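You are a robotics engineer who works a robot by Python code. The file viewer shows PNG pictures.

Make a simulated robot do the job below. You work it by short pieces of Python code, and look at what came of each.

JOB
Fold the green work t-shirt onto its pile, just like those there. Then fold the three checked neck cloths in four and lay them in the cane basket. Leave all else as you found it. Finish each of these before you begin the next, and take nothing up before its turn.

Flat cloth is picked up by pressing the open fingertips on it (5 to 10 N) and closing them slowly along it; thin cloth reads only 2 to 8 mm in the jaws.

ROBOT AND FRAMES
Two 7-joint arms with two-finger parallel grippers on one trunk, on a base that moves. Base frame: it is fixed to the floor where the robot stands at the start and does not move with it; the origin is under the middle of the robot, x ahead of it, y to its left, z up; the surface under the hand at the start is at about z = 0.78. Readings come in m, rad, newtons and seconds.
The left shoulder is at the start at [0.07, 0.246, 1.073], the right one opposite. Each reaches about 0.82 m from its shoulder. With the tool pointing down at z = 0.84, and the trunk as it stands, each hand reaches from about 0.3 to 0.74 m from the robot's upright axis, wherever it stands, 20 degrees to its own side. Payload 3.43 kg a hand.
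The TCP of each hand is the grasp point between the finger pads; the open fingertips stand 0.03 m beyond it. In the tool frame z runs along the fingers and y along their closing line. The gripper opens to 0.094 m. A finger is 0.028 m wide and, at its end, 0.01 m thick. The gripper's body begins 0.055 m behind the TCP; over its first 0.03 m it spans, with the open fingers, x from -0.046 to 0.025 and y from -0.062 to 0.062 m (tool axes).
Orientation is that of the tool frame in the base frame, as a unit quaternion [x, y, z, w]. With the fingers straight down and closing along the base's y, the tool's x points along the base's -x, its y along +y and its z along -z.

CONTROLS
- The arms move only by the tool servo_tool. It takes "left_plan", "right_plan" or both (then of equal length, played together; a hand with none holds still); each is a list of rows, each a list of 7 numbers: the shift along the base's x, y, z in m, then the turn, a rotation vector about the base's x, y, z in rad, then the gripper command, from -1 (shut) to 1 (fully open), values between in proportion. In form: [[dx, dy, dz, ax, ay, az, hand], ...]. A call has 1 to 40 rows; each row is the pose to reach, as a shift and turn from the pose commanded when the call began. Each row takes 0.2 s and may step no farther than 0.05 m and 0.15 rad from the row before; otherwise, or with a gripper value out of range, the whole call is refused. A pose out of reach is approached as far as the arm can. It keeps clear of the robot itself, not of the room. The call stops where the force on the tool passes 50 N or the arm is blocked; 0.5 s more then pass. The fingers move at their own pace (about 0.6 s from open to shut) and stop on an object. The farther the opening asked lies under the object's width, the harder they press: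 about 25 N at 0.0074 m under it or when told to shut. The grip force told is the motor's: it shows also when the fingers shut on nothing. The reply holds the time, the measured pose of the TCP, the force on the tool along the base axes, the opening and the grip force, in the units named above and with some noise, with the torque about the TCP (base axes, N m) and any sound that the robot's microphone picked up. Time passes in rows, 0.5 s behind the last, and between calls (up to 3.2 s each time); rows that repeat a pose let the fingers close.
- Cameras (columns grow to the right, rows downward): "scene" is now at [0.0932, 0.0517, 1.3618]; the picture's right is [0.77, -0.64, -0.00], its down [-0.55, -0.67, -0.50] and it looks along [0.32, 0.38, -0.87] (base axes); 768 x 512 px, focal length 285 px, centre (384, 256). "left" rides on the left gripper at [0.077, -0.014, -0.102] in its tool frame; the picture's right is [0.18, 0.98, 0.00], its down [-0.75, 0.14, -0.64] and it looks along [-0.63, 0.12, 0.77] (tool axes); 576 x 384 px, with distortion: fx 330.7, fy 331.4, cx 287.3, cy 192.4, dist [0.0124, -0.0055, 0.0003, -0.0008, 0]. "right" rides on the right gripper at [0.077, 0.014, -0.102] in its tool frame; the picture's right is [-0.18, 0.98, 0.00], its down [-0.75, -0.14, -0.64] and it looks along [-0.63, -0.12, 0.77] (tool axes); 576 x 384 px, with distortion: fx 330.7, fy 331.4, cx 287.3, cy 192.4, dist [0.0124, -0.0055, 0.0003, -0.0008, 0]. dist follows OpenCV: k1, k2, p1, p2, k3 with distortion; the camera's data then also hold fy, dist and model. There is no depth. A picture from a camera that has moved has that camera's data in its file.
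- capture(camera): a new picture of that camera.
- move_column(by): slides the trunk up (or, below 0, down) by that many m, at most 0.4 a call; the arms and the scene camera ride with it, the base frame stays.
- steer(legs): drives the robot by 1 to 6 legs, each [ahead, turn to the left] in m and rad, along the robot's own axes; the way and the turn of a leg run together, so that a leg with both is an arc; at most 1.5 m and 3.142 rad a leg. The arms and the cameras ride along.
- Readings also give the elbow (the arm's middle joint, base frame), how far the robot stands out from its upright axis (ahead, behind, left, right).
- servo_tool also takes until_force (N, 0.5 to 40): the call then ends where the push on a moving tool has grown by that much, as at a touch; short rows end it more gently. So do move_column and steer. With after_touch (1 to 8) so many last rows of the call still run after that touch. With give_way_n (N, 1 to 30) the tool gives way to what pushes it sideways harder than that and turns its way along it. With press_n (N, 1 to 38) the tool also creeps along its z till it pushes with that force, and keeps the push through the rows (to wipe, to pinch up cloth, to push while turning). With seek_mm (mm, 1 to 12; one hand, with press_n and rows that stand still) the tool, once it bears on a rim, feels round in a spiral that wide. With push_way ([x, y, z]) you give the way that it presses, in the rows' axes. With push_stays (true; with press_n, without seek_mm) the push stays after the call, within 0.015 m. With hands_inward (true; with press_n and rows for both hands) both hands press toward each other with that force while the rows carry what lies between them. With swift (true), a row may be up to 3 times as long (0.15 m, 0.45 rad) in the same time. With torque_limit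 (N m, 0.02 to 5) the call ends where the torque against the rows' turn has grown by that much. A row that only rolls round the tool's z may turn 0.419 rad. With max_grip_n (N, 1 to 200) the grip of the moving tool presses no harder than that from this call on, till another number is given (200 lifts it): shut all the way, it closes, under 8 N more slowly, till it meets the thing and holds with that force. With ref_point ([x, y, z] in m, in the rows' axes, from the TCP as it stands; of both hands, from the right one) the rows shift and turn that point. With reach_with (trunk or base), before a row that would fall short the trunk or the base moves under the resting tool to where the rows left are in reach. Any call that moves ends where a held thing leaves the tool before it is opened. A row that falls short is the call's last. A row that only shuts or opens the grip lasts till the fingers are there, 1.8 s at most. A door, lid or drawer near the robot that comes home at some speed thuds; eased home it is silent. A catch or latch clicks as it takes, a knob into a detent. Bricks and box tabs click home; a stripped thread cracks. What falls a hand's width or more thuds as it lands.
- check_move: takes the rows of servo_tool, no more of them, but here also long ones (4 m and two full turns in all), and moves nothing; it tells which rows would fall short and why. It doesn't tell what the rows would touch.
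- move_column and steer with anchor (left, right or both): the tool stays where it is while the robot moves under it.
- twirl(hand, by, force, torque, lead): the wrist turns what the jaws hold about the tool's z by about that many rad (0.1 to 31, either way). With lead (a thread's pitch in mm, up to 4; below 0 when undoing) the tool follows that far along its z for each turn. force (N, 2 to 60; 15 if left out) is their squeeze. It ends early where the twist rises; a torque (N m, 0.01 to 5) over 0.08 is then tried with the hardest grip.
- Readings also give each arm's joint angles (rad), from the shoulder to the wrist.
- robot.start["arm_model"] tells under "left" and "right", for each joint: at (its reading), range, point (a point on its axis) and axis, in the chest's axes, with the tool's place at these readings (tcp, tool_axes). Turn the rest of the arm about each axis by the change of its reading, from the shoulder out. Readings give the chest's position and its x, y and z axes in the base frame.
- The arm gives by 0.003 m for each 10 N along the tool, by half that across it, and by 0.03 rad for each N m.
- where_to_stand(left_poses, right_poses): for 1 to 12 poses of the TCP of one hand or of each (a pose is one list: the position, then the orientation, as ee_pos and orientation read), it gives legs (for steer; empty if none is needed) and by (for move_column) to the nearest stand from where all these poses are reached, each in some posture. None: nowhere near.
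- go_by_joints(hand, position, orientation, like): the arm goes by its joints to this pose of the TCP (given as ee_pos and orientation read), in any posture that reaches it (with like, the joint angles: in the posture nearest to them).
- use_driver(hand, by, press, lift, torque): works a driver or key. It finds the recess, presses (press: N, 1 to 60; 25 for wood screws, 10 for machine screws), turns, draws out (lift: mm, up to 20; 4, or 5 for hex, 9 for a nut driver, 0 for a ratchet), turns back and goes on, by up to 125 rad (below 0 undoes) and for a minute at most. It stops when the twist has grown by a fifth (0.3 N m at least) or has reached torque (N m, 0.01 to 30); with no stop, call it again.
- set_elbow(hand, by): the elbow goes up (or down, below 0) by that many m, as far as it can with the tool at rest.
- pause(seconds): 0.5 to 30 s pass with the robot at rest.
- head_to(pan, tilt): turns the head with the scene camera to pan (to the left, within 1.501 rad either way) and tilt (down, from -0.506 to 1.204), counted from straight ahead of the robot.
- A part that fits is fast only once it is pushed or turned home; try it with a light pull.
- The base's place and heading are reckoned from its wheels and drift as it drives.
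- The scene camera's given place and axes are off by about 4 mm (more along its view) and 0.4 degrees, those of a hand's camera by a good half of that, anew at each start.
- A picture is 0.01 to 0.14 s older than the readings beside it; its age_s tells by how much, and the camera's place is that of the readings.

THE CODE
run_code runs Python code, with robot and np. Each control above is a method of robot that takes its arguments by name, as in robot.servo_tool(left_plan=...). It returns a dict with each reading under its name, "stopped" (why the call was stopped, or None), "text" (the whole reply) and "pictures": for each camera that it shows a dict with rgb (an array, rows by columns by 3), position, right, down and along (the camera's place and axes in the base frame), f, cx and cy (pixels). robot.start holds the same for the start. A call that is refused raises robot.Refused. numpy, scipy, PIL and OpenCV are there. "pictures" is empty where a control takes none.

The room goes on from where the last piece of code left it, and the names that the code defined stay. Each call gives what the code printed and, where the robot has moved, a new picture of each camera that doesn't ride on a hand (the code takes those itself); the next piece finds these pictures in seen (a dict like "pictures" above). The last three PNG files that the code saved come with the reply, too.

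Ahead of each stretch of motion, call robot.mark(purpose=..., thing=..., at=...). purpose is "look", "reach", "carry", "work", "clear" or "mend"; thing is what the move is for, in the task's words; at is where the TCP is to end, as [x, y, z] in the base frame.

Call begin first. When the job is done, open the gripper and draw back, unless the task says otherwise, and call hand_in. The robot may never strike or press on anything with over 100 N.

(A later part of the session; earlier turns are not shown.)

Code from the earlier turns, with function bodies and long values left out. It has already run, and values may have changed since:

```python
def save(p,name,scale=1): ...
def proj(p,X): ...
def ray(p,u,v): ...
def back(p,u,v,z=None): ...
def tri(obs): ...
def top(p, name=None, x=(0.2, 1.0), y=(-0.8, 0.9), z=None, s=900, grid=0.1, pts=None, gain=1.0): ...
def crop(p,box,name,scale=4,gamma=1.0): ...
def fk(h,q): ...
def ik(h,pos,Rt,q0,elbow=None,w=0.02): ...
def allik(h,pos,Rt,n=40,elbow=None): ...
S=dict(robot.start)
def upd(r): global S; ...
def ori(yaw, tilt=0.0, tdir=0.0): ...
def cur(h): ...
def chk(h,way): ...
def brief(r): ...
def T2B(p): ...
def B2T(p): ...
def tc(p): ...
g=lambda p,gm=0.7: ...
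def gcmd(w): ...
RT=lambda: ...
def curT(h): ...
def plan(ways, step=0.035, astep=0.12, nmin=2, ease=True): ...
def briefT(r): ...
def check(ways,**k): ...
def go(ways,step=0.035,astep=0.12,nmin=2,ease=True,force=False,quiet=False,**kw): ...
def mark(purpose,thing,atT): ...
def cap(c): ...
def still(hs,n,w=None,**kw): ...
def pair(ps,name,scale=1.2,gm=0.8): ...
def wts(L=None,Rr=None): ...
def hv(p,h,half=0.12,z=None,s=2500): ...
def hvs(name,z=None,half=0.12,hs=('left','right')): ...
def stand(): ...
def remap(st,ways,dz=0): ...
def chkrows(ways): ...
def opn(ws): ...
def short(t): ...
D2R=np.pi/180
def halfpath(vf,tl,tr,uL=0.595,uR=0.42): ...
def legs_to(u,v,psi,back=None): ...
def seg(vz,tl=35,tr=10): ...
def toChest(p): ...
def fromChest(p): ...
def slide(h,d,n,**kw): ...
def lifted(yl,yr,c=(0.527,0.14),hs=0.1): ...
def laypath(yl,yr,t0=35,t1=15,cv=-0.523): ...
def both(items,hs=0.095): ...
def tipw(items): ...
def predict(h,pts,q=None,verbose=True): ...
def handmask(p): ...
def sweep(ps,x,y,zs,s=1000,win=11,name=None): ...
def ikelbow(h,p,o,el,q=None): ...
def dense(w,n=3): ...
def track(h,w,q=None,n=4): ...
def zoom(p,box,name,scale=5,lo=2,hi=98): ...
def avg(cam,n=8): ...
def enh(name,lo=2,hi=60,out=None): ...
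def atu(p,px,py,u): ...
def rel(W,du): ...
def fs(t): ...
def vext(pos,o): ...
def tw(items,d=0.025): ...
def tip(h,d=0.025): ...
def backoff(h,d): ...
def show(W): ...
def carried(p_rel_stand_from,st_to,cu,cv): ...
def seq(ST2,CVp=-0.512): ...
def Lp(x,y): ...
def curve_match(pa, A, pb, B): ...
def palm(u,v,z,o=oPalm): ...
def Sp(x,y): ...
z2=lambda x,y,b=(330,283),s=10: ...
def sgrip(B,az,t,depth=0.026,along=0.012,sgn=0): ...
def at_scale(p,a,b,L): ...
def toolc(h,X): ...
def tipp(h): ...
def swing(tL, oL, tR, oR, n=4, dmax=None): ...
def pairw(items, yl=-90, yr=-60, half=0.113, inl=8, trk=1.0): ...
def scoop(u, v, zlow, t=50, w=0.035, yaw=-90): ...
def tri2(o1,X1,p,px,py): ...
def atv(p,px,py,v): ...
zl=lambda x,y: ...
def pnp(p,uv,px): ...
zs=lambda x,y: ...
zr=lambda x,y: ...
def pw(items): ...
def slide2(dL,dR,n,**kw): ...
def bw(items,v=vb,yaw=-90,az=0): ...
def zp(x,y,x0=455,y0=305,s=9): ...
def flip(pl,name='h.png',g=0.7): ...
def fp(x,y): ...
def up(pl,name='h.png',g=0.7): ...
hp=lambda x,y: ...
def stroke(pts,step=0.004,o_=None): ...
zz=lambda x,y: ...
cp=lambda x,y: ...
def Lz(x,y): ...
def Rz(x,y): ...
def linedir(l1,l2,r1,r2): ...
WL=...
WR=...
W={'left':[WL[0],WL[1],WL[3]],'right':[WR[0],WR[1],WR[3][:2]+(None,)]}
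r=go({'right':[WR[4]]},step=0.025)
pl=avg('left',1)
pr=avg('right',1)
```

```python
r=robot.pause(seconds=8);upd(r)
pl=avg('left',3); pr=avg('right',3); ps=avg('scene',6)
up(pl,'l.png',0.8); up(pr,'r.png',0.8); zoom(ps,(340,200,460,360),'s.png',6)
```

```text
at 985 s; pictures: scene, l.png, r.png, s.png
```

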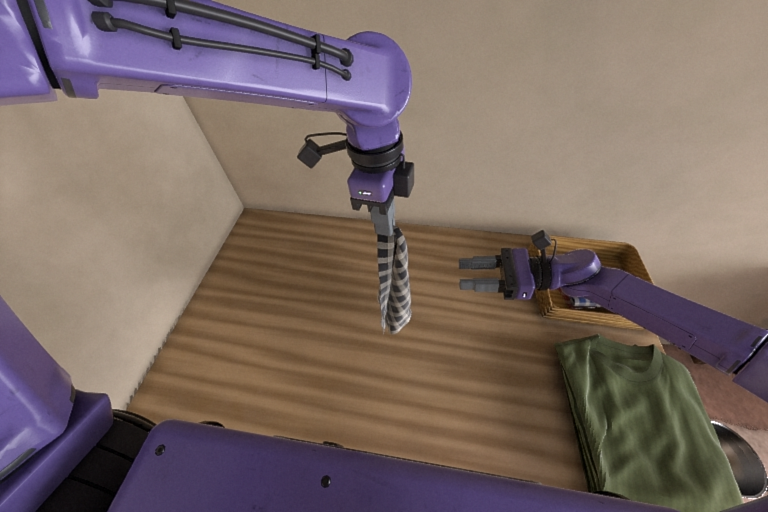

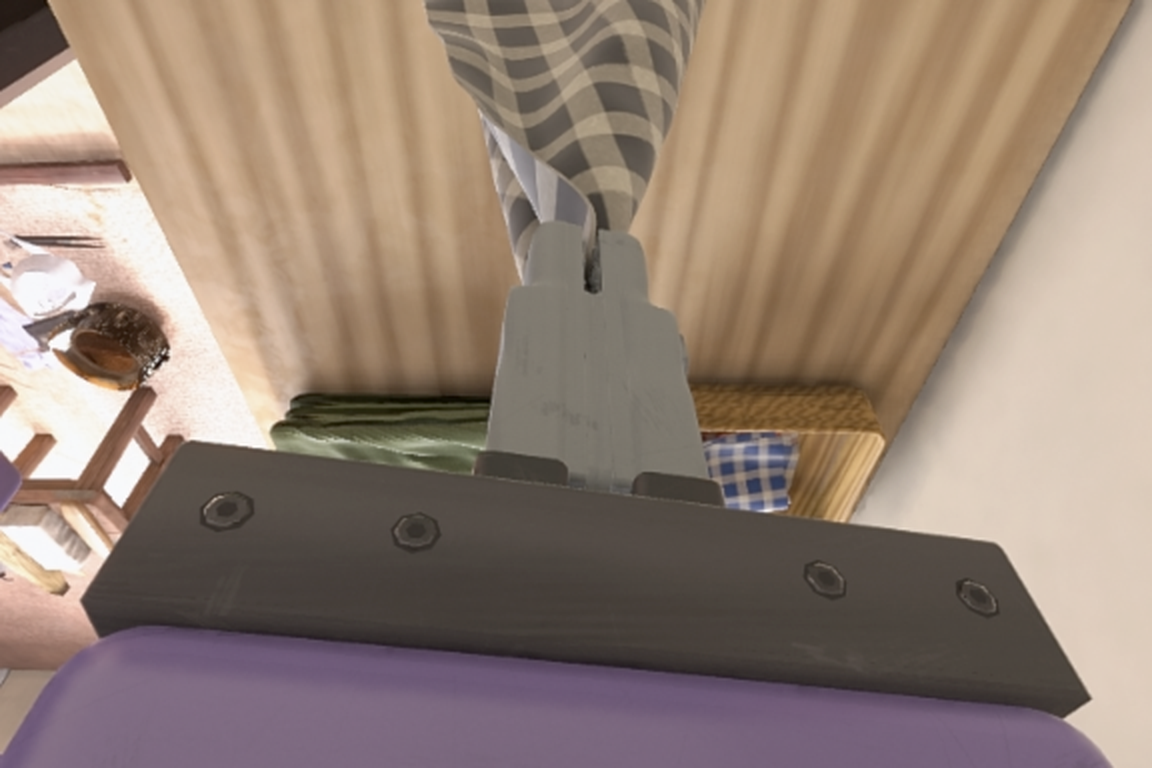

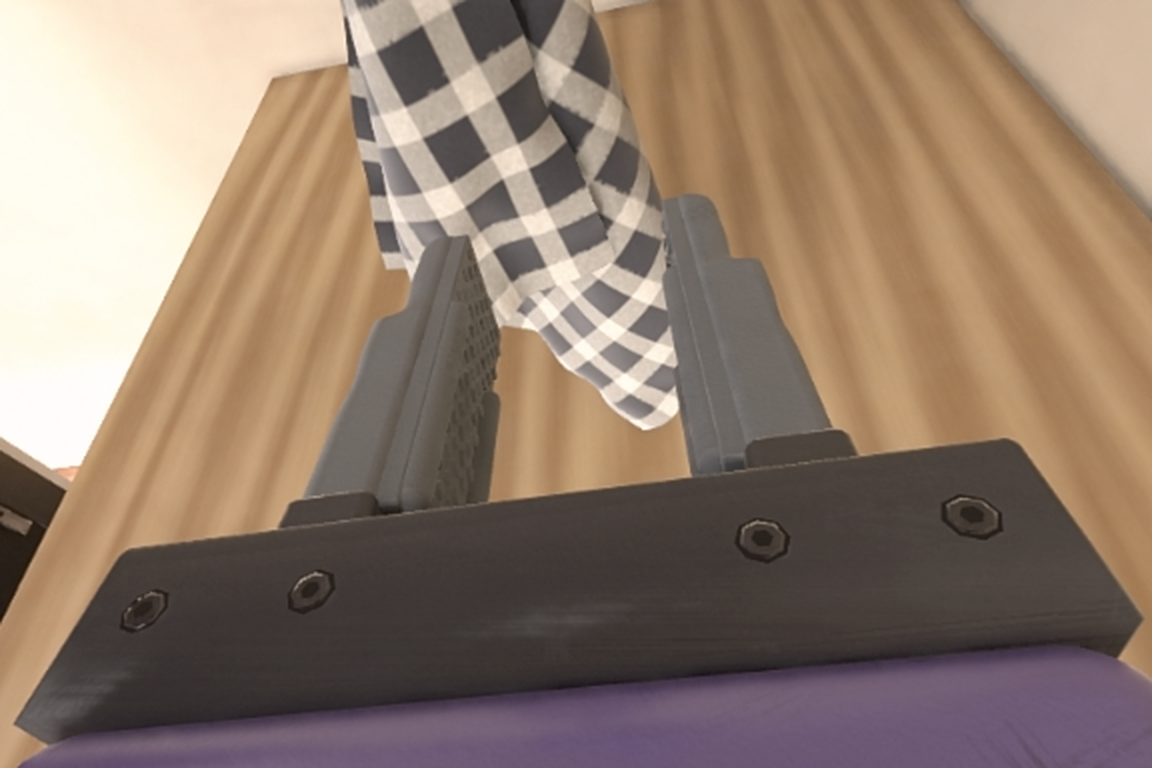

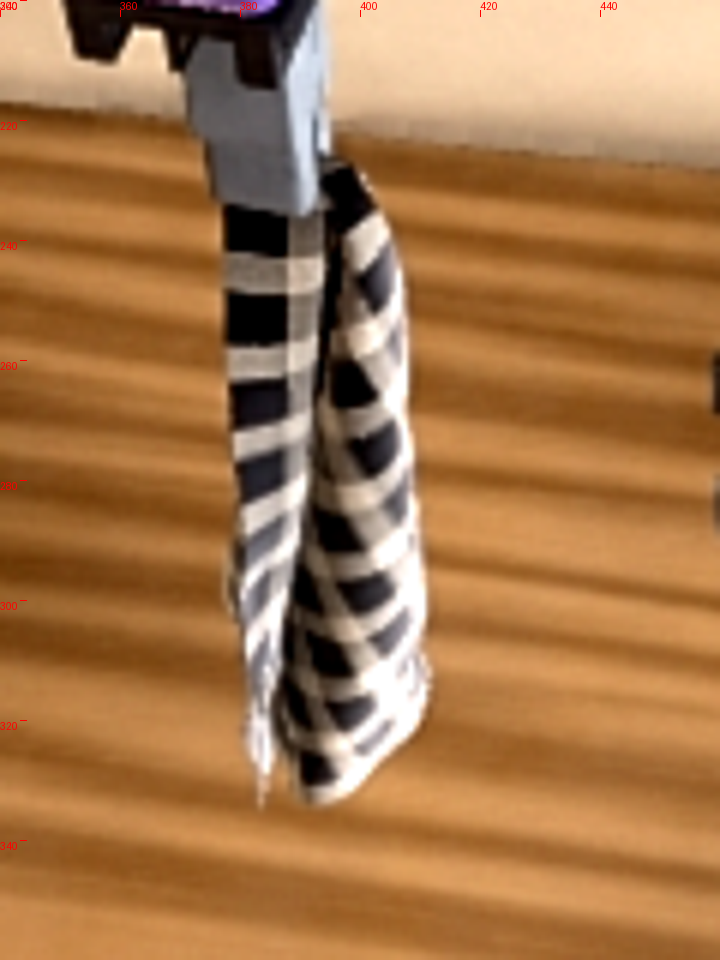

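```python
pr=avg('right',6); ps=avg('scene',10)
zoom(pr,(170,0,350,230),'r.png',4.5,lo=0,hi=100)
zoom(ps,(370,280,430,345),'s.png',14,lo=0.5,hi=99.9)
print(pr['position'],ps['position'])
```

```text
[ 0.755 -0.192  1.143] [0.4   0.036 1.546]
at 985 s; pictures: r.png, s.png
```

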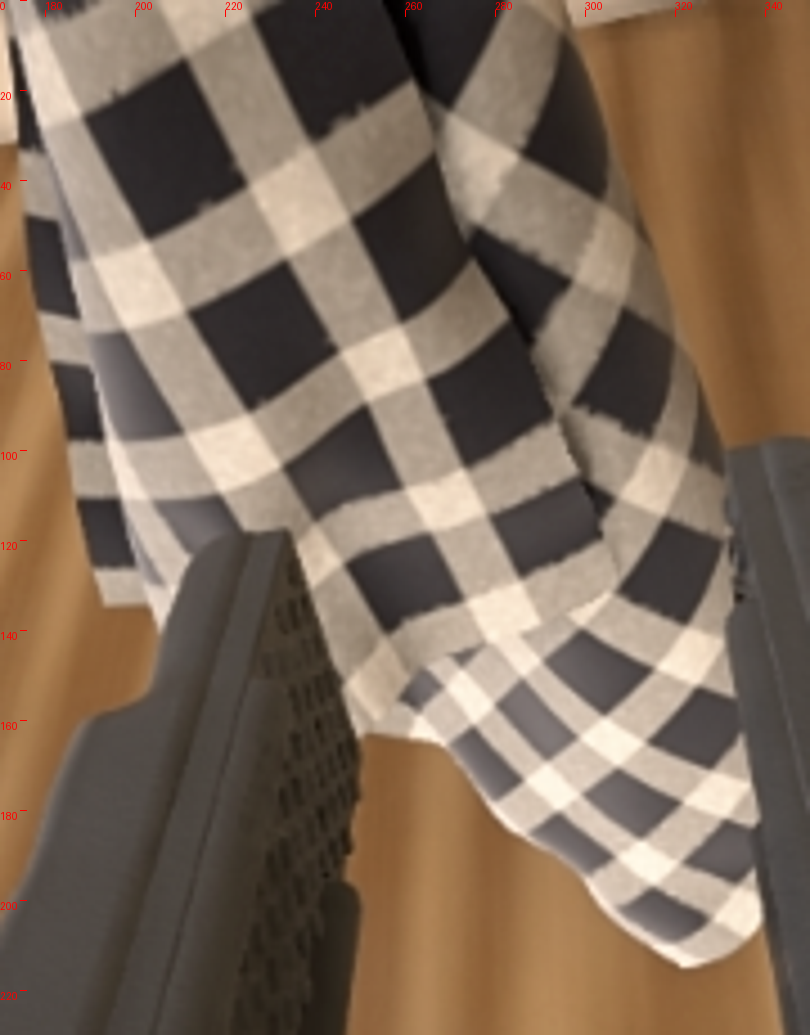

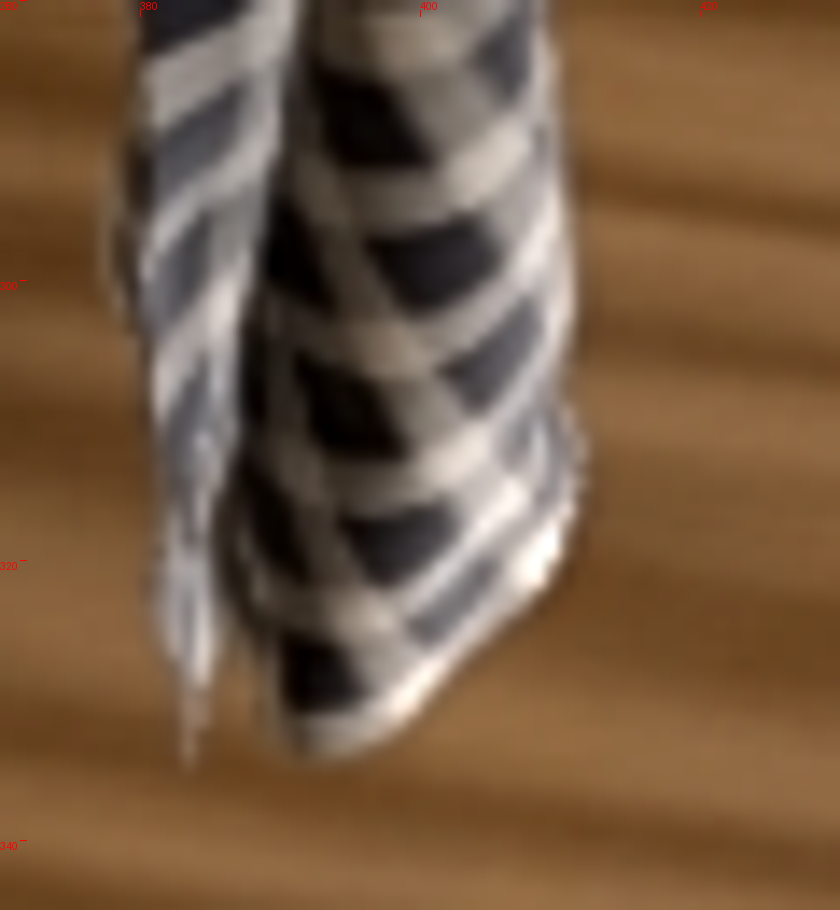

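```python
z=lambda x,y:zp(x,y,170,0,4.5)
uv=[(0,0),(0,0.011),(0.018,0.011),(0.018,0.029),(0,0.029),(0,0.04),(0.018,0.04),(0.018,0.058),(0,0.058),(0.029,0.011),(0.029,0.029),(0.029,0.04),(0.029,0.058),(0.018,0)]
px=[z(*q) for q in [(620,582),(602,537),(514,583),(487,518),(575,478),(553,418),(460,463),(427,380),(510,320),(462,597),(432,532),(402,478),(368,404),(540,628)]]
pnp(pr,uv,px)
zs=lambda x,y:zp(x,y,370,280,14)
print('C',tri([(pr,*z(104,604)),(ps,*zs(188,765))]))
for q in [(582,440),(570,410),(575,490),(545,390)]:
    print('A',q,tri([(pr,*z(620,582)),(ps,*zs(*q))]))
for dd in np.arange(0.26,0.34,0.01):
    X=np.asarray(pr['position'])+dd*ray(pr,*z(620,582));u,v=proj(ps,X);print(round(dd,2),X,((u+0.5-370)*14).round(),((v+0.5-280)*14).round(),np.linalg.norm(X-np.array([0.712,0.088,1.21])).round(3))
print('low fold',tri([(pr,*z(362,735)),(ps,*zs(310,760))]))
```

```text
17.58 [0.746 0.034 0.942] e1 [-0.96 -0.22 -0.16] e2 [-0.17  0.07  0.98]
37.46 [0.748 0.017 0.956] e1 [-0.96 -0.24 -0.16] e2 [-0.28  0.87  0.4 ]
C (array([0.626, 0.069, 0.93 ]), [0.0011761287960399157, 0.001176128796039977])
A (582, 440) (array([0.72 , 0.021, 0.933]), [0.030956772627015565, 0.03095677262701562])
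A (570, 410) (array([0.722, 0.023, 0.933]), [0.02828827122530709, 0.028288271225307242])
A (575, 490) (array([0.716, 0.023, 0.929]), [0.03480221043320863, 0.03480221043320849])
A (545, 390) (array([0.724, 0.027, 0.931]), [0.02611223164733576, 0.026112231647335594])
0.26 [0.747 0.003 0.971] 669.0 23.0 0.256
0.27 [0.747 0.011 0.964] 621.0 40.0 0.26
0.28 [0.747 0.018 0.958] 573.0 56.0 0.264
0.29 [0.746 0.026 0.951] 526.0 72.0 0.268
0.3 [0.746 0.033 0.945] 480.0 88.0 0.273
0.31 [0.746 0.041 0.938] 435.0 104.0 0.278
0.32 [0.745 0.048 0.931] 391.0 119.0 0.283
0.33 [0.745 0.056 0.925] 347.0 134.0 0.289
0.34 [0.745 0.063 0.918] 304.0 149.0 0.295
low fold (array([0.663, 0.058, 0.874]), [0.014854106249122919, 0.014854106249122907])
at 985 s; pictures: none, as the robot has not moved
```

```python
WL=tw([((0.735,0.075,1.195),ori(-147*D2R,5*D2R,-147*D2R),None),((0.755,0.075,1.20),ori(-195*D2R,5*D2R,-195*D2R),None)],0.03)
WR=tw([((0.732,-0.068,1.005),ori(-87*D2R,79*D2R,93*D2R),0.034),((0.722,-0.045,0.975),ori(-84*D2R,80*D2R,96*D2R),0.03)],0.03)
W={'left':WL,'right':WR}
print(check(W,step=0.02,astep=0.08))
track('right',[curT('right')]+[(np.array(p),o) for p,o,w in WR])
track('left',[curT('left')]+[(np.array(p),o) for p,o,w in WL])
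mark('reach','black checked neck cloth',WR[-1][0])
r=go(W,step=0.02,astep=0.08)
pr=avg('right',1); up(pr,'r.png',0.8)
```

```text
23 rows: every row is in reach
[ 0.73 -0.1   1.01] [ 1.2   1.04  1.44  1.71  2.68  1.05 -2.23] 0.0 el [ 0.49 -0.46  1.19]
[ 0.73 -0.07  0.98] [ 1.14  0.95  1.43  1.63  2.68  1.07 -2.31] 0.0 el [ 0.51 -0.44  1.17]
[0.74 0.08 1.22] [ 2.54  0.29  0.84  1.65 -0.08 -1.57 -1.24] 0.0 el [0.53 0.33 1.48]
[0.76 0.07 1.23] [ 2.36  0.31  1.04  1.51 -0.18 -1.82 -1.88] 0.0 el [0.56 0.33 1.44]
t 989.5 stopped None
  left [0.757, 0.0741, 1.2297] yaw 165 z [-0.09, 0.02, -1.0] F [0.0, 1.2, -0.7] w 0.0019 gf 12.5 q [2.36, 0.3, 1.03, 1.51, -0.18, -1.81, -1.88] el [0.56, 0.33, 1.44]
  right [0.7246, -0.0742, 0.9803] yaw -85 z [-0.1, 0.98, -0.18] F [-2.0, 0.1, 0.8] w 0.0314 gf 0.0 q [1.1, 0.96, 1.49, 1.64, 2.64, 1.07, -2.28] el [0.51, -0.44, 1.16]
  base [0.277, 0.027] -0.021 chestz 1.2553 out [0.59, 0.27, 0.38, 0.53]
  > left joints allow a turn about the tool's z of: [2.094, -3.491]
  > right joints allow a turn about the tool's z of: [5.411, -0.873]
at 990 s; pictures: scene, r.png
```

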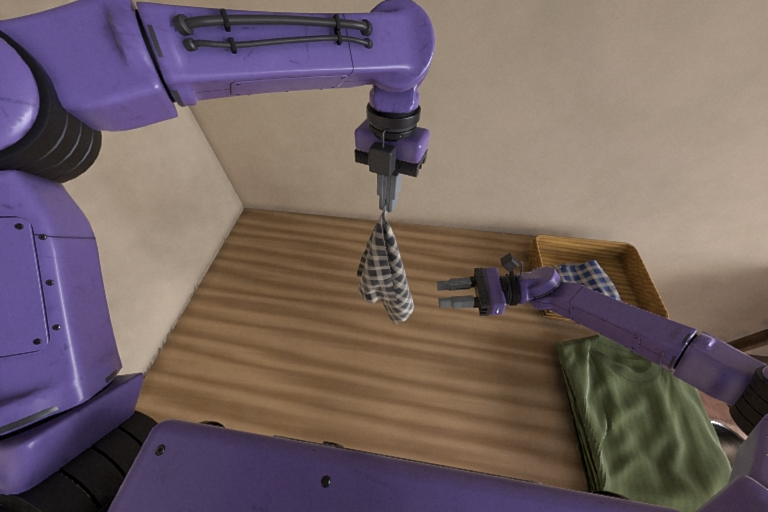

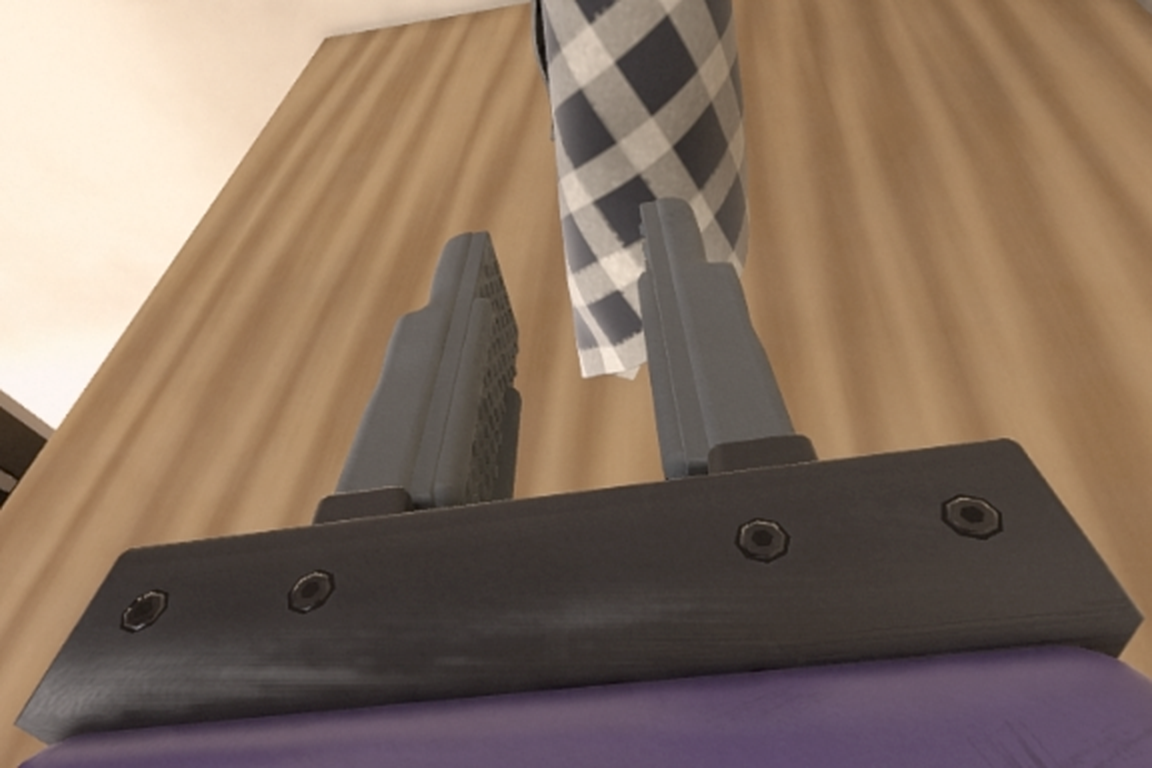

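```python
r=robot.pause(seconds=3);upd(r)
pl=avg('left',3); pr=avg('right',6); ps=avg('scene',10)
zoom(pr,(230,0,410,230),'r.png',4.5,lo=0,hi=100)
zoom(ps,(345,240,425,335),'s.png',10,lo=0.5,hi=99.9)
up(pl,'l.png',0.8)
```

```text
at 994 s; pictures: scene, r.png, s.png, l.png
```

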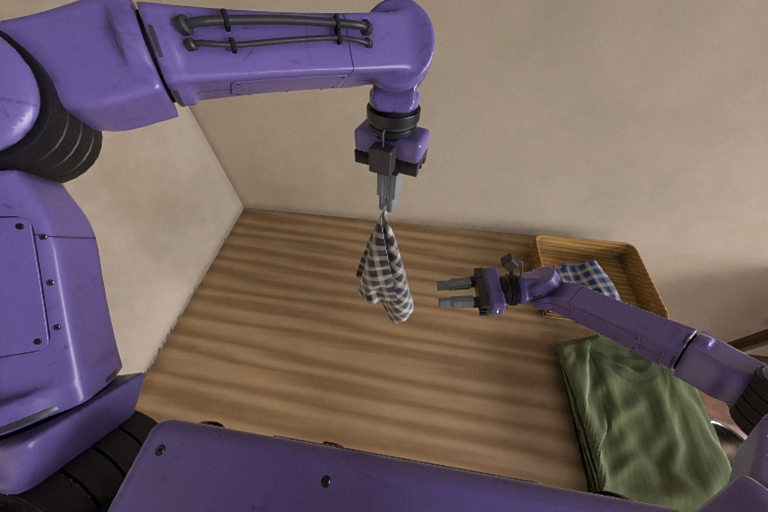

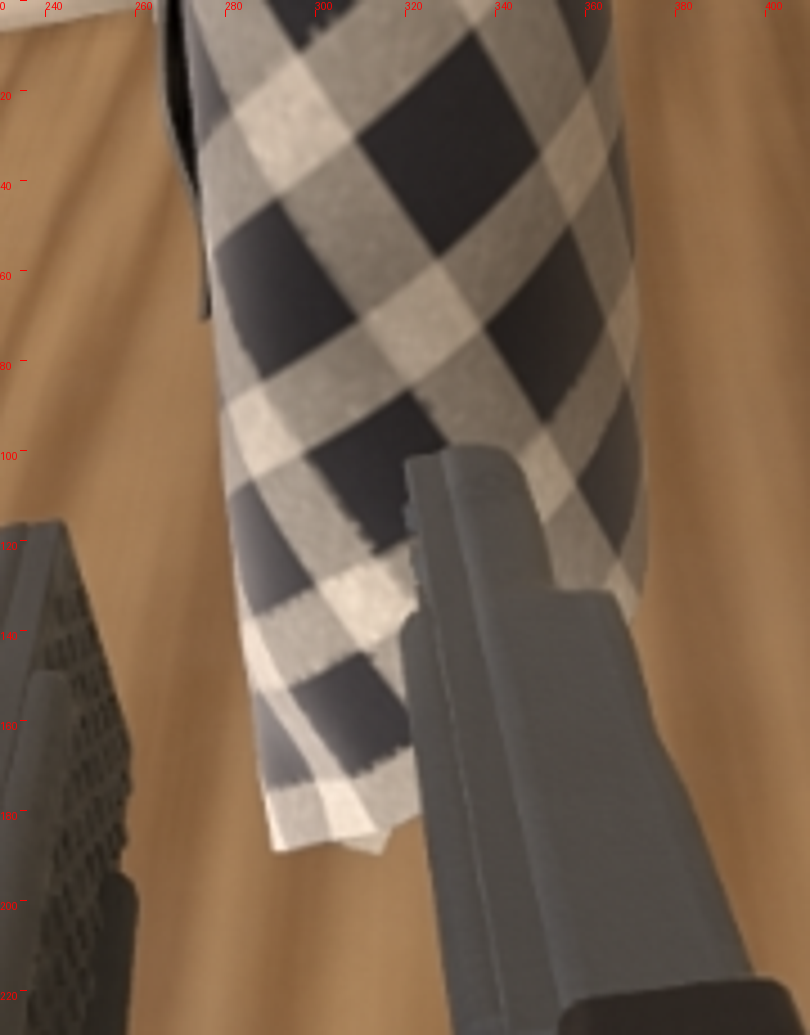

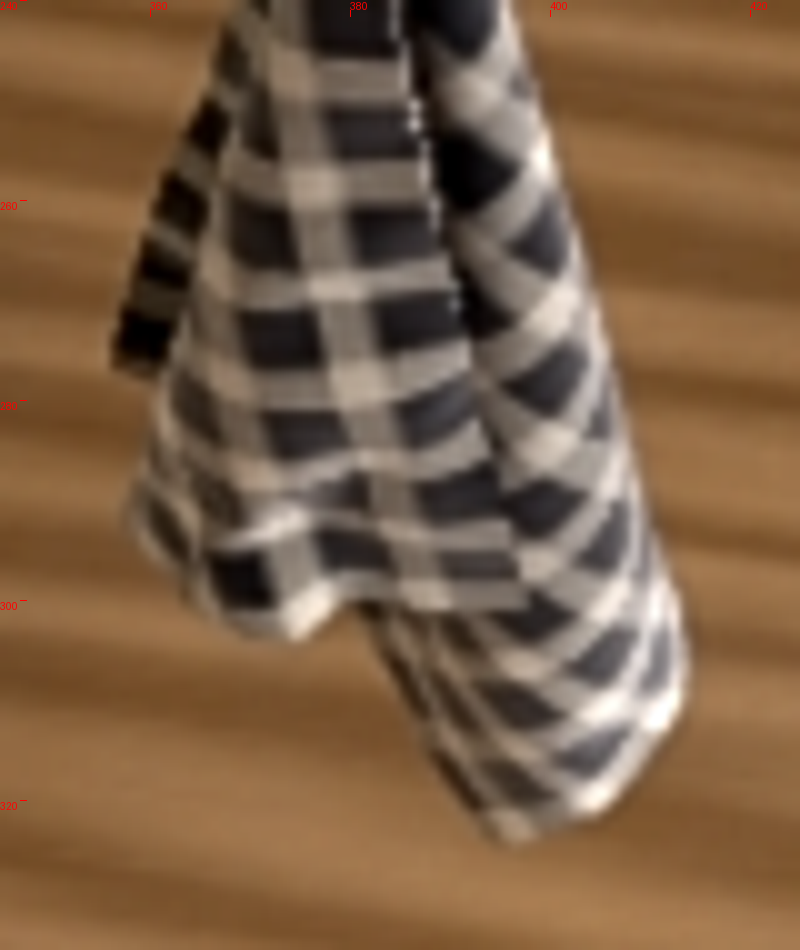

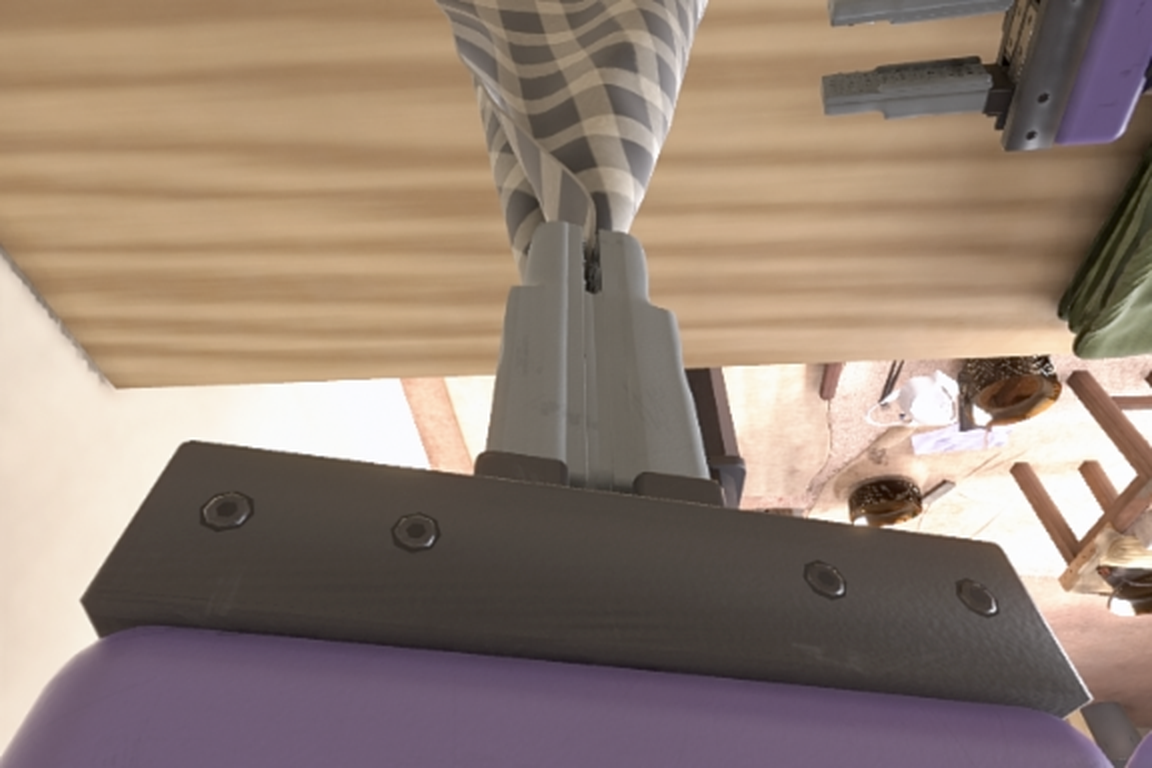

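```python
z=lambda x,y:zp(x,y,230,0,4.5)
zs=lambda x,y:zp(x,y,345,240,10)
A,res=tri([(pr,*z(204,320)),(ps,*zs(528,608))]);print('A',A,res,np.linalg.norm(A-np.array([0.77,0.071,1.22])))
print('roll bottom',tri([(pr,*z(272,852)),(ps,*zs(500,842))]),tri([(pr,*z(272,852)),(ps,*zs(600,815))]))
print(pr['position'])
# pose of the roll from its check pattern (three dark squares)
uv=[(0,0),(0.018,0),(0.018,0.018),(0,0.018),(0.029,0.029),(0.047,0.029),(0.047,0.047),(0.029,0.047)]
for name,pts in [('sq1',[(358,136),(474,30),(540,148),(440,258)]),('sq2',[(210,258),(278,198),(358,318),(272,378)]),('sq3',[(485,325),(570,226),(606,318),(545,425)])]:
    print(name);pnp(pr,[(0,0),(0.018,0),(0.018,0.018),(0,0.018)],[z(*q) for q in pts])
for q in [(192,0),(200,160),(212,260),(222,420),(235,600),(272,852)]:
    print(q,[atv(pr,*z(*q),v).round(3) for v in (0.0,0.02,0.04,0.06)])
```

```text
A [0.702 0.046 0.957] [0.002665446840377728, 0.0026654468403775364] 0.2732272984399953
roll bottom (array([0.692, 0.046, 0.834]), [0.00046939655572109383, 0.00046939655572083547]) (array([0.696, 0.023, 0.858]), [0.002726802810159934, 0.002726802810159789])
[ 0.749 -0.159  1.075]
sq1
1.55 [0.733 0.023 0.992] e1 [0.77 0.51 0.38] e2 [ 0.43  0.02 -0.9 ]
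3.41 [0.732 0.035 0.987] e1 [0.8  0.03 0.6 ] e2 [ 0.45 -0.69 -0.57]
sq2
1.93 [0.708 0.037 0.972] e1 [ 0.72 -0.36  0.6 ] e2 [ 0.43 -0.44 -0.79]
3.48 [0.71  0.026 0.978] e1 [ 0.53  0.84 -0.07] e2 [ 0.42 -0.34 -0.84]
sq3
3.36 [0.746 0.02  0.966] e1 [0.59 0.74 0.32] e2 [ 0.33  0.14 -0.93]
6.27 [0.747 0.038 0.956] e1 [ 0.57 -0.08  0.82] e2 [ 0.3  -0.91 -0.29]
(192, 0) [array([0.72 , 0.   , 1.018]), array([0.717, 0.02 , 1.011]), array([0.713, 0.04 , 1.004]), array([0.709, 0.06 , 0.997])]
(200, 160) [array([0.717, 0.   , 1.003]), array([0.714, 0.02 , 0.994]), array([0.71 , 0.04 , 0.985]), array([0.706, 0.06 , 0.976])]
(212, 260) [array([0.716, 0.   , 0.992]), array([0.712, 0.02 , 0.981]), array([0.708, 0.04 , 0.971]), array([0.704, 0.06 , 0.96 ])]
(222, 420) [array([0.713, 0.   , 0.971]), array([0.709, 0.02 , 0.958]), array([0.704, 0.04 , 0.945]), array([0.7  , 0.06 , 0.932])]
(235, 600) [array([0.709, 0.   , 0.942]), array([0.704, 0.02 , 0.926]), array([0.699, 0.04 , 0.909]), array([0.694, 0.06 , 0.892])]
(272, 852) [array([0.705, 0.   , 0.888]), array([0.699, 0.02 , 0.864]), array([0.693, 0.04 , 0.841]), array([0.688, 0.06 , 0.817])]
at 994 s; pictures: none, as the robot has not moved
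```

```python
pr0=pr;ps0=ps
def rgrip(A,az,t,lat=0.0,depth=0.021,along=0.012):
    o=ori((az-180)*D2R,t*D2R,az*D2R);M=o.as_matrix();d=M[:,2];e=M[:,0];y=M[:,1]
    return A+depth*d+along*e+lat*y-0.03*d,o,d,e,y
pg,og,d,e,y=rgrip(A,78,80,lat=-0.008)
print(pg,d,e,y)
pre=pg-0.06*d
W={'right':[(pre,og,0.024)]}
print(pre,check(W,step=0.018))
mark('reach','black checked neck cloth',pg)
r=go(W,step=0.018)
pr=avg('right',6); ps=avg('scene',10)
up(pr,'r2.png',0.8)
zoom(pr,(210,0,390,230),'r.png',4.5,lo=0,hi=100)
zoom(ps,(345,240,425,335),'s.png',10,lo=0.5,hi=99.9)
print(proj(pr,A))
```

```text
[0.692 0.041 0.97 ] [ 0.205  0.963 -0.174] [0.036 0.17  0.985] [ 0.978 -0.208  0.   ]
[ 0.68  -0.017  0.981] 7 rows: every row is in reach
t 995.5 stopped None
  left [0.7571, 0.0741, 1.2298] yaw 165 z [-0.09, 0.02, -1.0] F [-0.2, 0.3, -0.4] w 0.0019 gf 12.9 q [2.36, 0.3, 1.03, 1.51, -0.18, -1.81, -1.88] el [0.56, 0.33, 1.44]
  right [0.6801, -0.0175, 0.98] yaw -103 z [0.21, 0.96, -0.17] F [-0.7, 0.0, -0.1] w 0.0244 gf 0.1 q [0.62, 1.02, 1.87, 2.01, 2.57, 0.43, -1.96] el [0.45, -0.45, 1.11]
  base [0.277, 0.027] -0.021 chestz 1.2559 out [0.59, 0.27, 0.38, 0.55]
  > right joints allow a turn about the tool's z of: [5.061, -1.396]
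(array(304.189), array(119.712))
at 995 s; pictures: scene, r2.png, r.png, s.png
```

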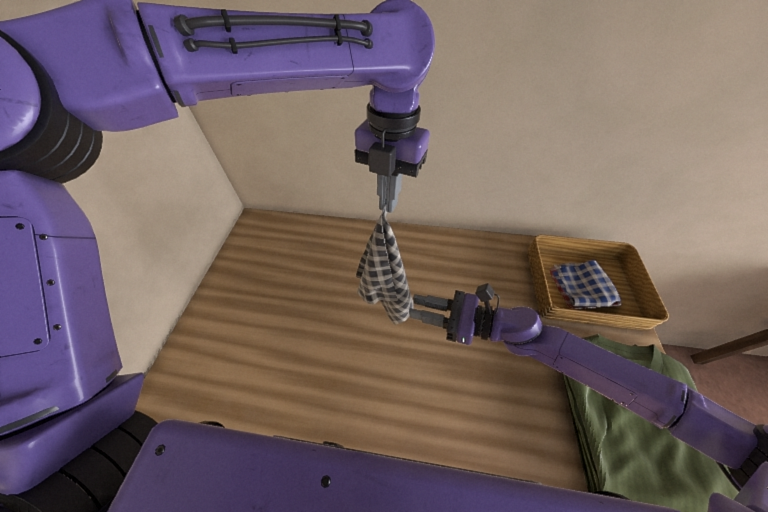

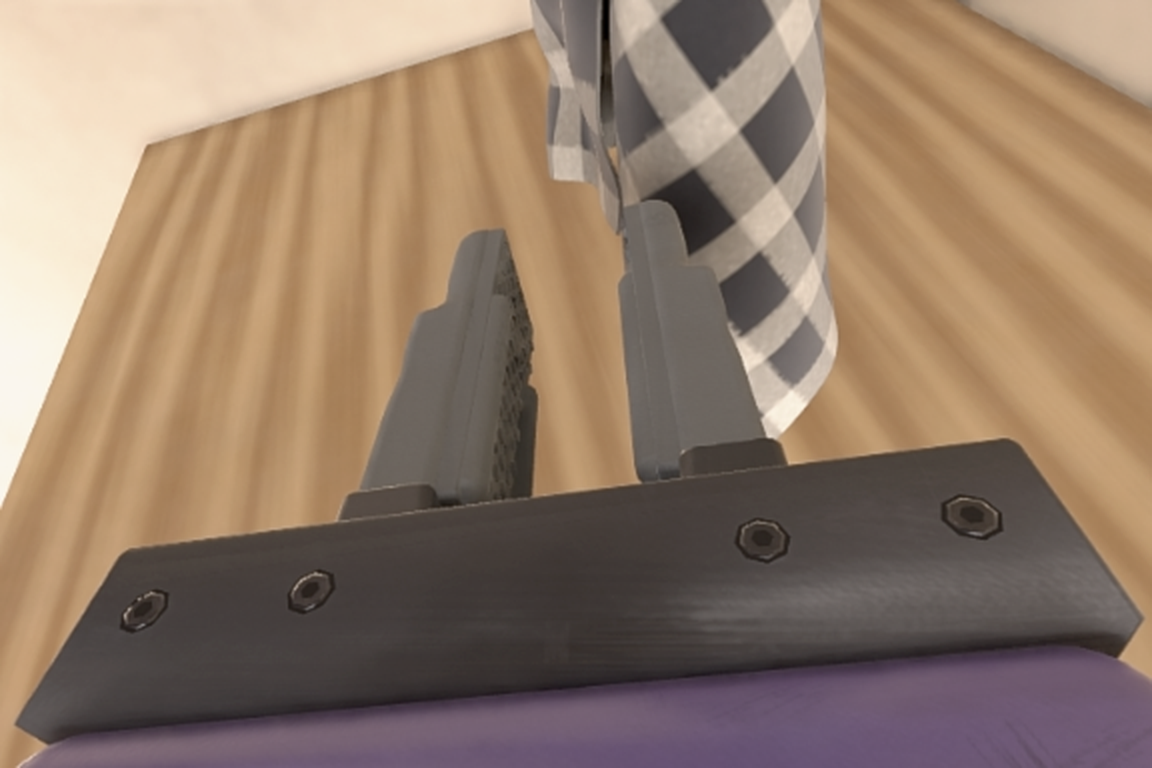

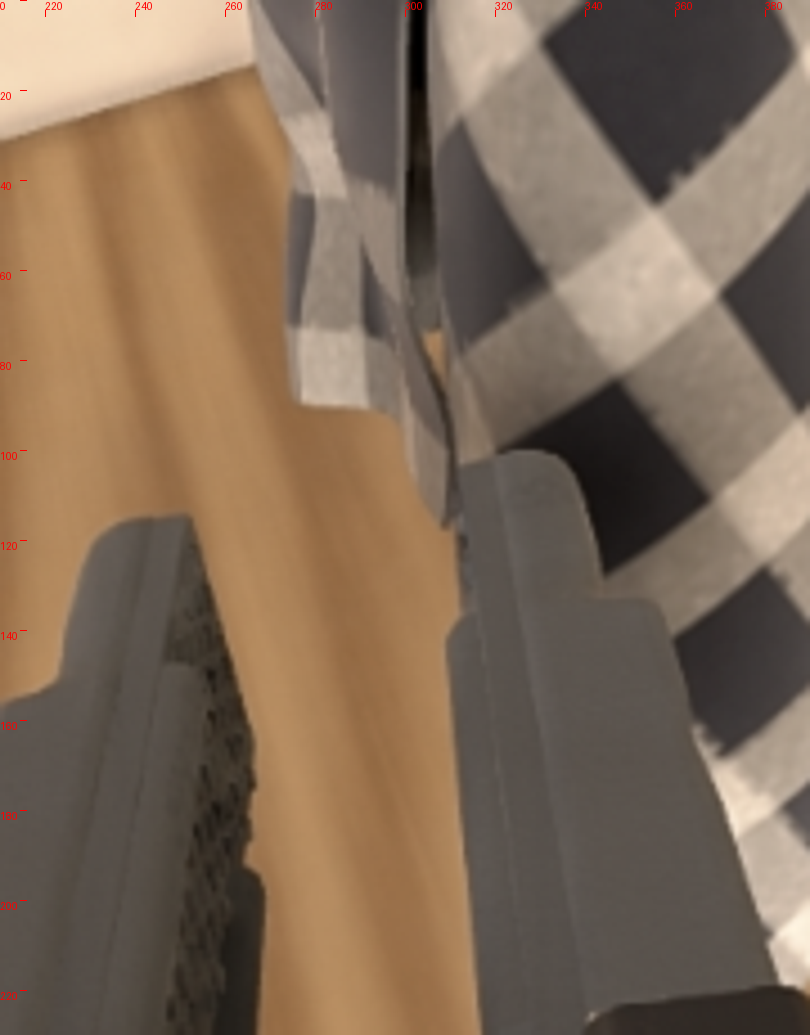

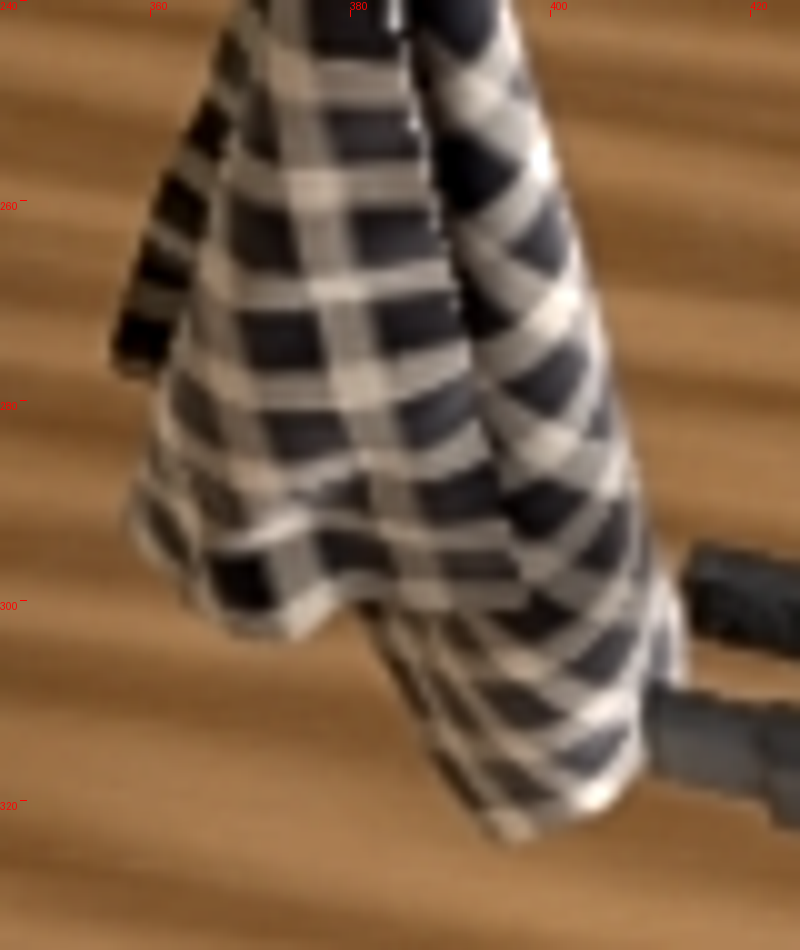

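```python
z0=lambda x,y:zp(x,y,230,0,4.5)
z1=lambda x,y:zp(x,y,210,0,4.5)
A,res=tri([(pr0,*z0(204,320)),(pr,*z1(446,529))]);print('A',A,res,toolc('right',A))
for a,b in [((358,136),(540,42)),((540,148),(797,60)),((440,258),(660,205)),((278,198),(465,120)),((358,318),(553,287)),((272,378),(465,345)),((412,390),(620,378)),((305,452),(495,450)),((378,555),(605,575)),((485,325),(722,297)),((210,258),(438,170))]:
    X,res=tri([(pr0,*z0(*a)),(pr,*z1(*b))]);print(a,X.round(4),np.round(res,4),toolc('right',X))
# hem of the flap
for a,b in [((198,195),(415,320)),((160,60),(402,100))]:
    X,res=tri([(pr0,*z0(*a)),(pr,*z1(*b))]);print('hem',a,X.round(4),np.round(res,4),toolc('right',X))
for s,b in [((290,640),(298,404)),((370,603),(398,418))]:
    X,res=tri([(ps,*zs(*s)),(pr,*z1(*b))]);print('hem2',X.round(4),np.round(res,4),toolc('right',X))
```

```text
A [0.704 0.044 0.959] [0.00025613075385342877, 0.00025613075385342616] [-0.009  0.011  0.068]
(358, 136) [0.729 0.059 0.991] [0.014 0.014] [0.025 0.031 0.082]
(540, 148) [0.755 0.052 0.986] [0.011 0.011] [0.02  0.058 0.082]
(440, 258) [0.74  0.056 0.971] [0.012 0.012] [0.006 0.043 0.085]
(278, 198) [0.717 0.051 0.988] [0.014 0.014] [0.021 0.022 0.072]
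(358, 318) [0.726 0.059 0.963] [0.013 0.013] [-0.002  0.029  0.086]
(272, 378) [0.713 0.049 0.962] [0.015 0.015] [-0.005  0.018  0.074]
(412, 390) [0.734 0.059 0.948] [0.012 0.012] [-0.017  0.037  0.09 ]
(305, 452) [0.716 0.056 0.943] [0.014 0.014] [-0.023  0.019  0.084]
(378, 555) [0.726 0.049 0.924] [0.012 0.012] [-0.042  0.032  0.083]
(485, 325) [0.746 0.054 0.959] [0.011 0.011] [-0.006  0.05   0.086]
(210, 258) [0.71  0.032 0.992] [0.015 0.015] [0.021 0.019 0.052]
hem (198, 195) [0.706 0.056 0.976] [0.004 0.004] [0.01  0.01  0.077]
hem (160, 60) [0.707 0.046 1.002] [0.006 0.006] [0.034 0.013 0.063]
hem2 [0.692 0.099 0.946] [0.003 0.003] [-0.013 -0.012  0.121]
hem2 [0.704 0.082 0.949] [0.004 0.004] [-0.013  0.002  0.106]
at 995 s; pictures: none, as the robot has not moved
```

```python
for a,b in [((358,136),(722,297)),((305,50),(660,205)),((232,100),(553,287)),((200,150),(465,345)),((278,198),(620,378)),((358,318),(712,497)),((272,378),(605,575)),((210,258),(495,450)),((412,390),(768,567)),((305,452),(672,637)),((378,555),(722,757))]:
    X,res=tri([(pr0,*z0(*a)),(pr,*z1(*b))]);print(a,X.round(4),np.round(res,4),toolc('right',X))
for b in [(403,0),(402,100),(402,200),(405,290),(425,345),(446,400),(456,470),(446,529)]:
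    print(b,[toolc('right',atv(pr,*z1(*b),v)) for v in (0.05,0.06)])
print(toolc('right',pr['position']))
```

```text
(358, 136) [0.732 0.025 0.991] [0. 0.] [0.02  0.042 0.05 ]
(305, 50) [0.727 0.028 1.001] [0. 0.] [0.03  0.036 0.05 ]
(232, 100) [0.717 0.031 0.995] [0.001 0.001] [0.024 0.026 0.051]
(200, 150) [0.709 0.042 0.985] [0.001 0.001] [0.015 0.016 0.062]
(278, 198) [0.721 0.025 0.985] [0. 0.] [0.014 0.031 0.049]
(358, 318) [0.73  0.021 0.97 ] [0. 0.] [-0.002  0.04   0.049]
(272, 378) [0.717 0.022 0.963] [0.001 0.001] [-0.009  0.028  0.048]
(210, 258) [0.709 0.035 0.974] [0. 0.] [0.004 0.018 0.057]
(412, 390) [0.736 0.02  0.959] [0. 0.] [-0.012  0.046  0.051]
(305, 452) [0.721 0.013 0.957] [0.001 0.001] [-0.016  0.034  0.042]
(378, 555) [0.728 0.015 0.936] [0. 0.] [-0.036  0.04   0.049]
(403, 0) [array([0.049, 0.015, 0.065]), array([0.047, 0.015, 0.075])]
(402, 100) [array([0.04 , 0.013, 0.066]), array([0.037, 0.013, 0.077])]
(402, 200) [array([0.03 , 0.012, 0.067]), array([0.027, 0.011, 0.078])]
(405, 290) [array([0.02 , 0.01 , 0.069]), array([0.016, 0.01 , 0.08 ])]
(425, 345) [array([0.013, 0.012, 0.07 ]), array([0.009, 0.011, 0.081])]
(446, 400) [array([0.005, 0.013, 0.072]), array([0.   , 0.013, 0.083])]
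(456, 470) [array([-0.005,  0.013,  0.074]), array([-0.01 ,  0.013,  0.085])]
(446, 529) [array([-0.013,  0.011,  0.075]), array([-0.019,  0.01 ,  0.086])]
[ 0.078  0.015 -0.102]
at 995 s; pictures: none, as the robot has not moved
```

```python
p0,o0=curT('right');M=o0.as_matrix();e,y,d=M.T
mark('reach','black checked neck cloth',p0+0.06*d+0.012*y)
W={'right':[(p0+0.027*d-0.002*y,o0,0.026),(p0+0.032*d+0.008*y,o0,0.046)]}
r=go(W,step=0.009)
pr=avg('right',3); ps=avg('scene',6)
zoom(pr,(200,0,400,230),'r.png',4.5,lo=0,hi=100)
zoom(ps,(345,240,425,335),'s.png',10,lo=0.5,hi=99.9)
```

```text
t 997.3 stopped None
  left [0.7574, 0.0741, 1.2297] yaw 165 z [-0.09, 0.02, -1.0] F [-0.4, 0.3, -0.6] w 0.0019 gf 12.8 q [2.36, 0.3, 1.03, 1.51, -0.18, -1.82, -1.88] el [0.56, 0.33, 1.44]
  right [0.6944, 0.0119, 0.9749] yaw -104 z [0.2, 0.96, -0.17] F [-1.9, 0.3, 0.0] w 0.0462 gf 0.0 q [0.65, 0.9, 1.86, 1.94, 2.47, 0.4, -1.85] el [0.47, -0.43, 1.09]
  base [0.277, 0.027] -0.021 chestz 1.2552 out [0.59, 0.27, 0.38, 0.53]
  > right joints allow a turn about the tool's z of: [5.061, -1.396]
at 997 s; pictures: scene, r.png, s.png
```

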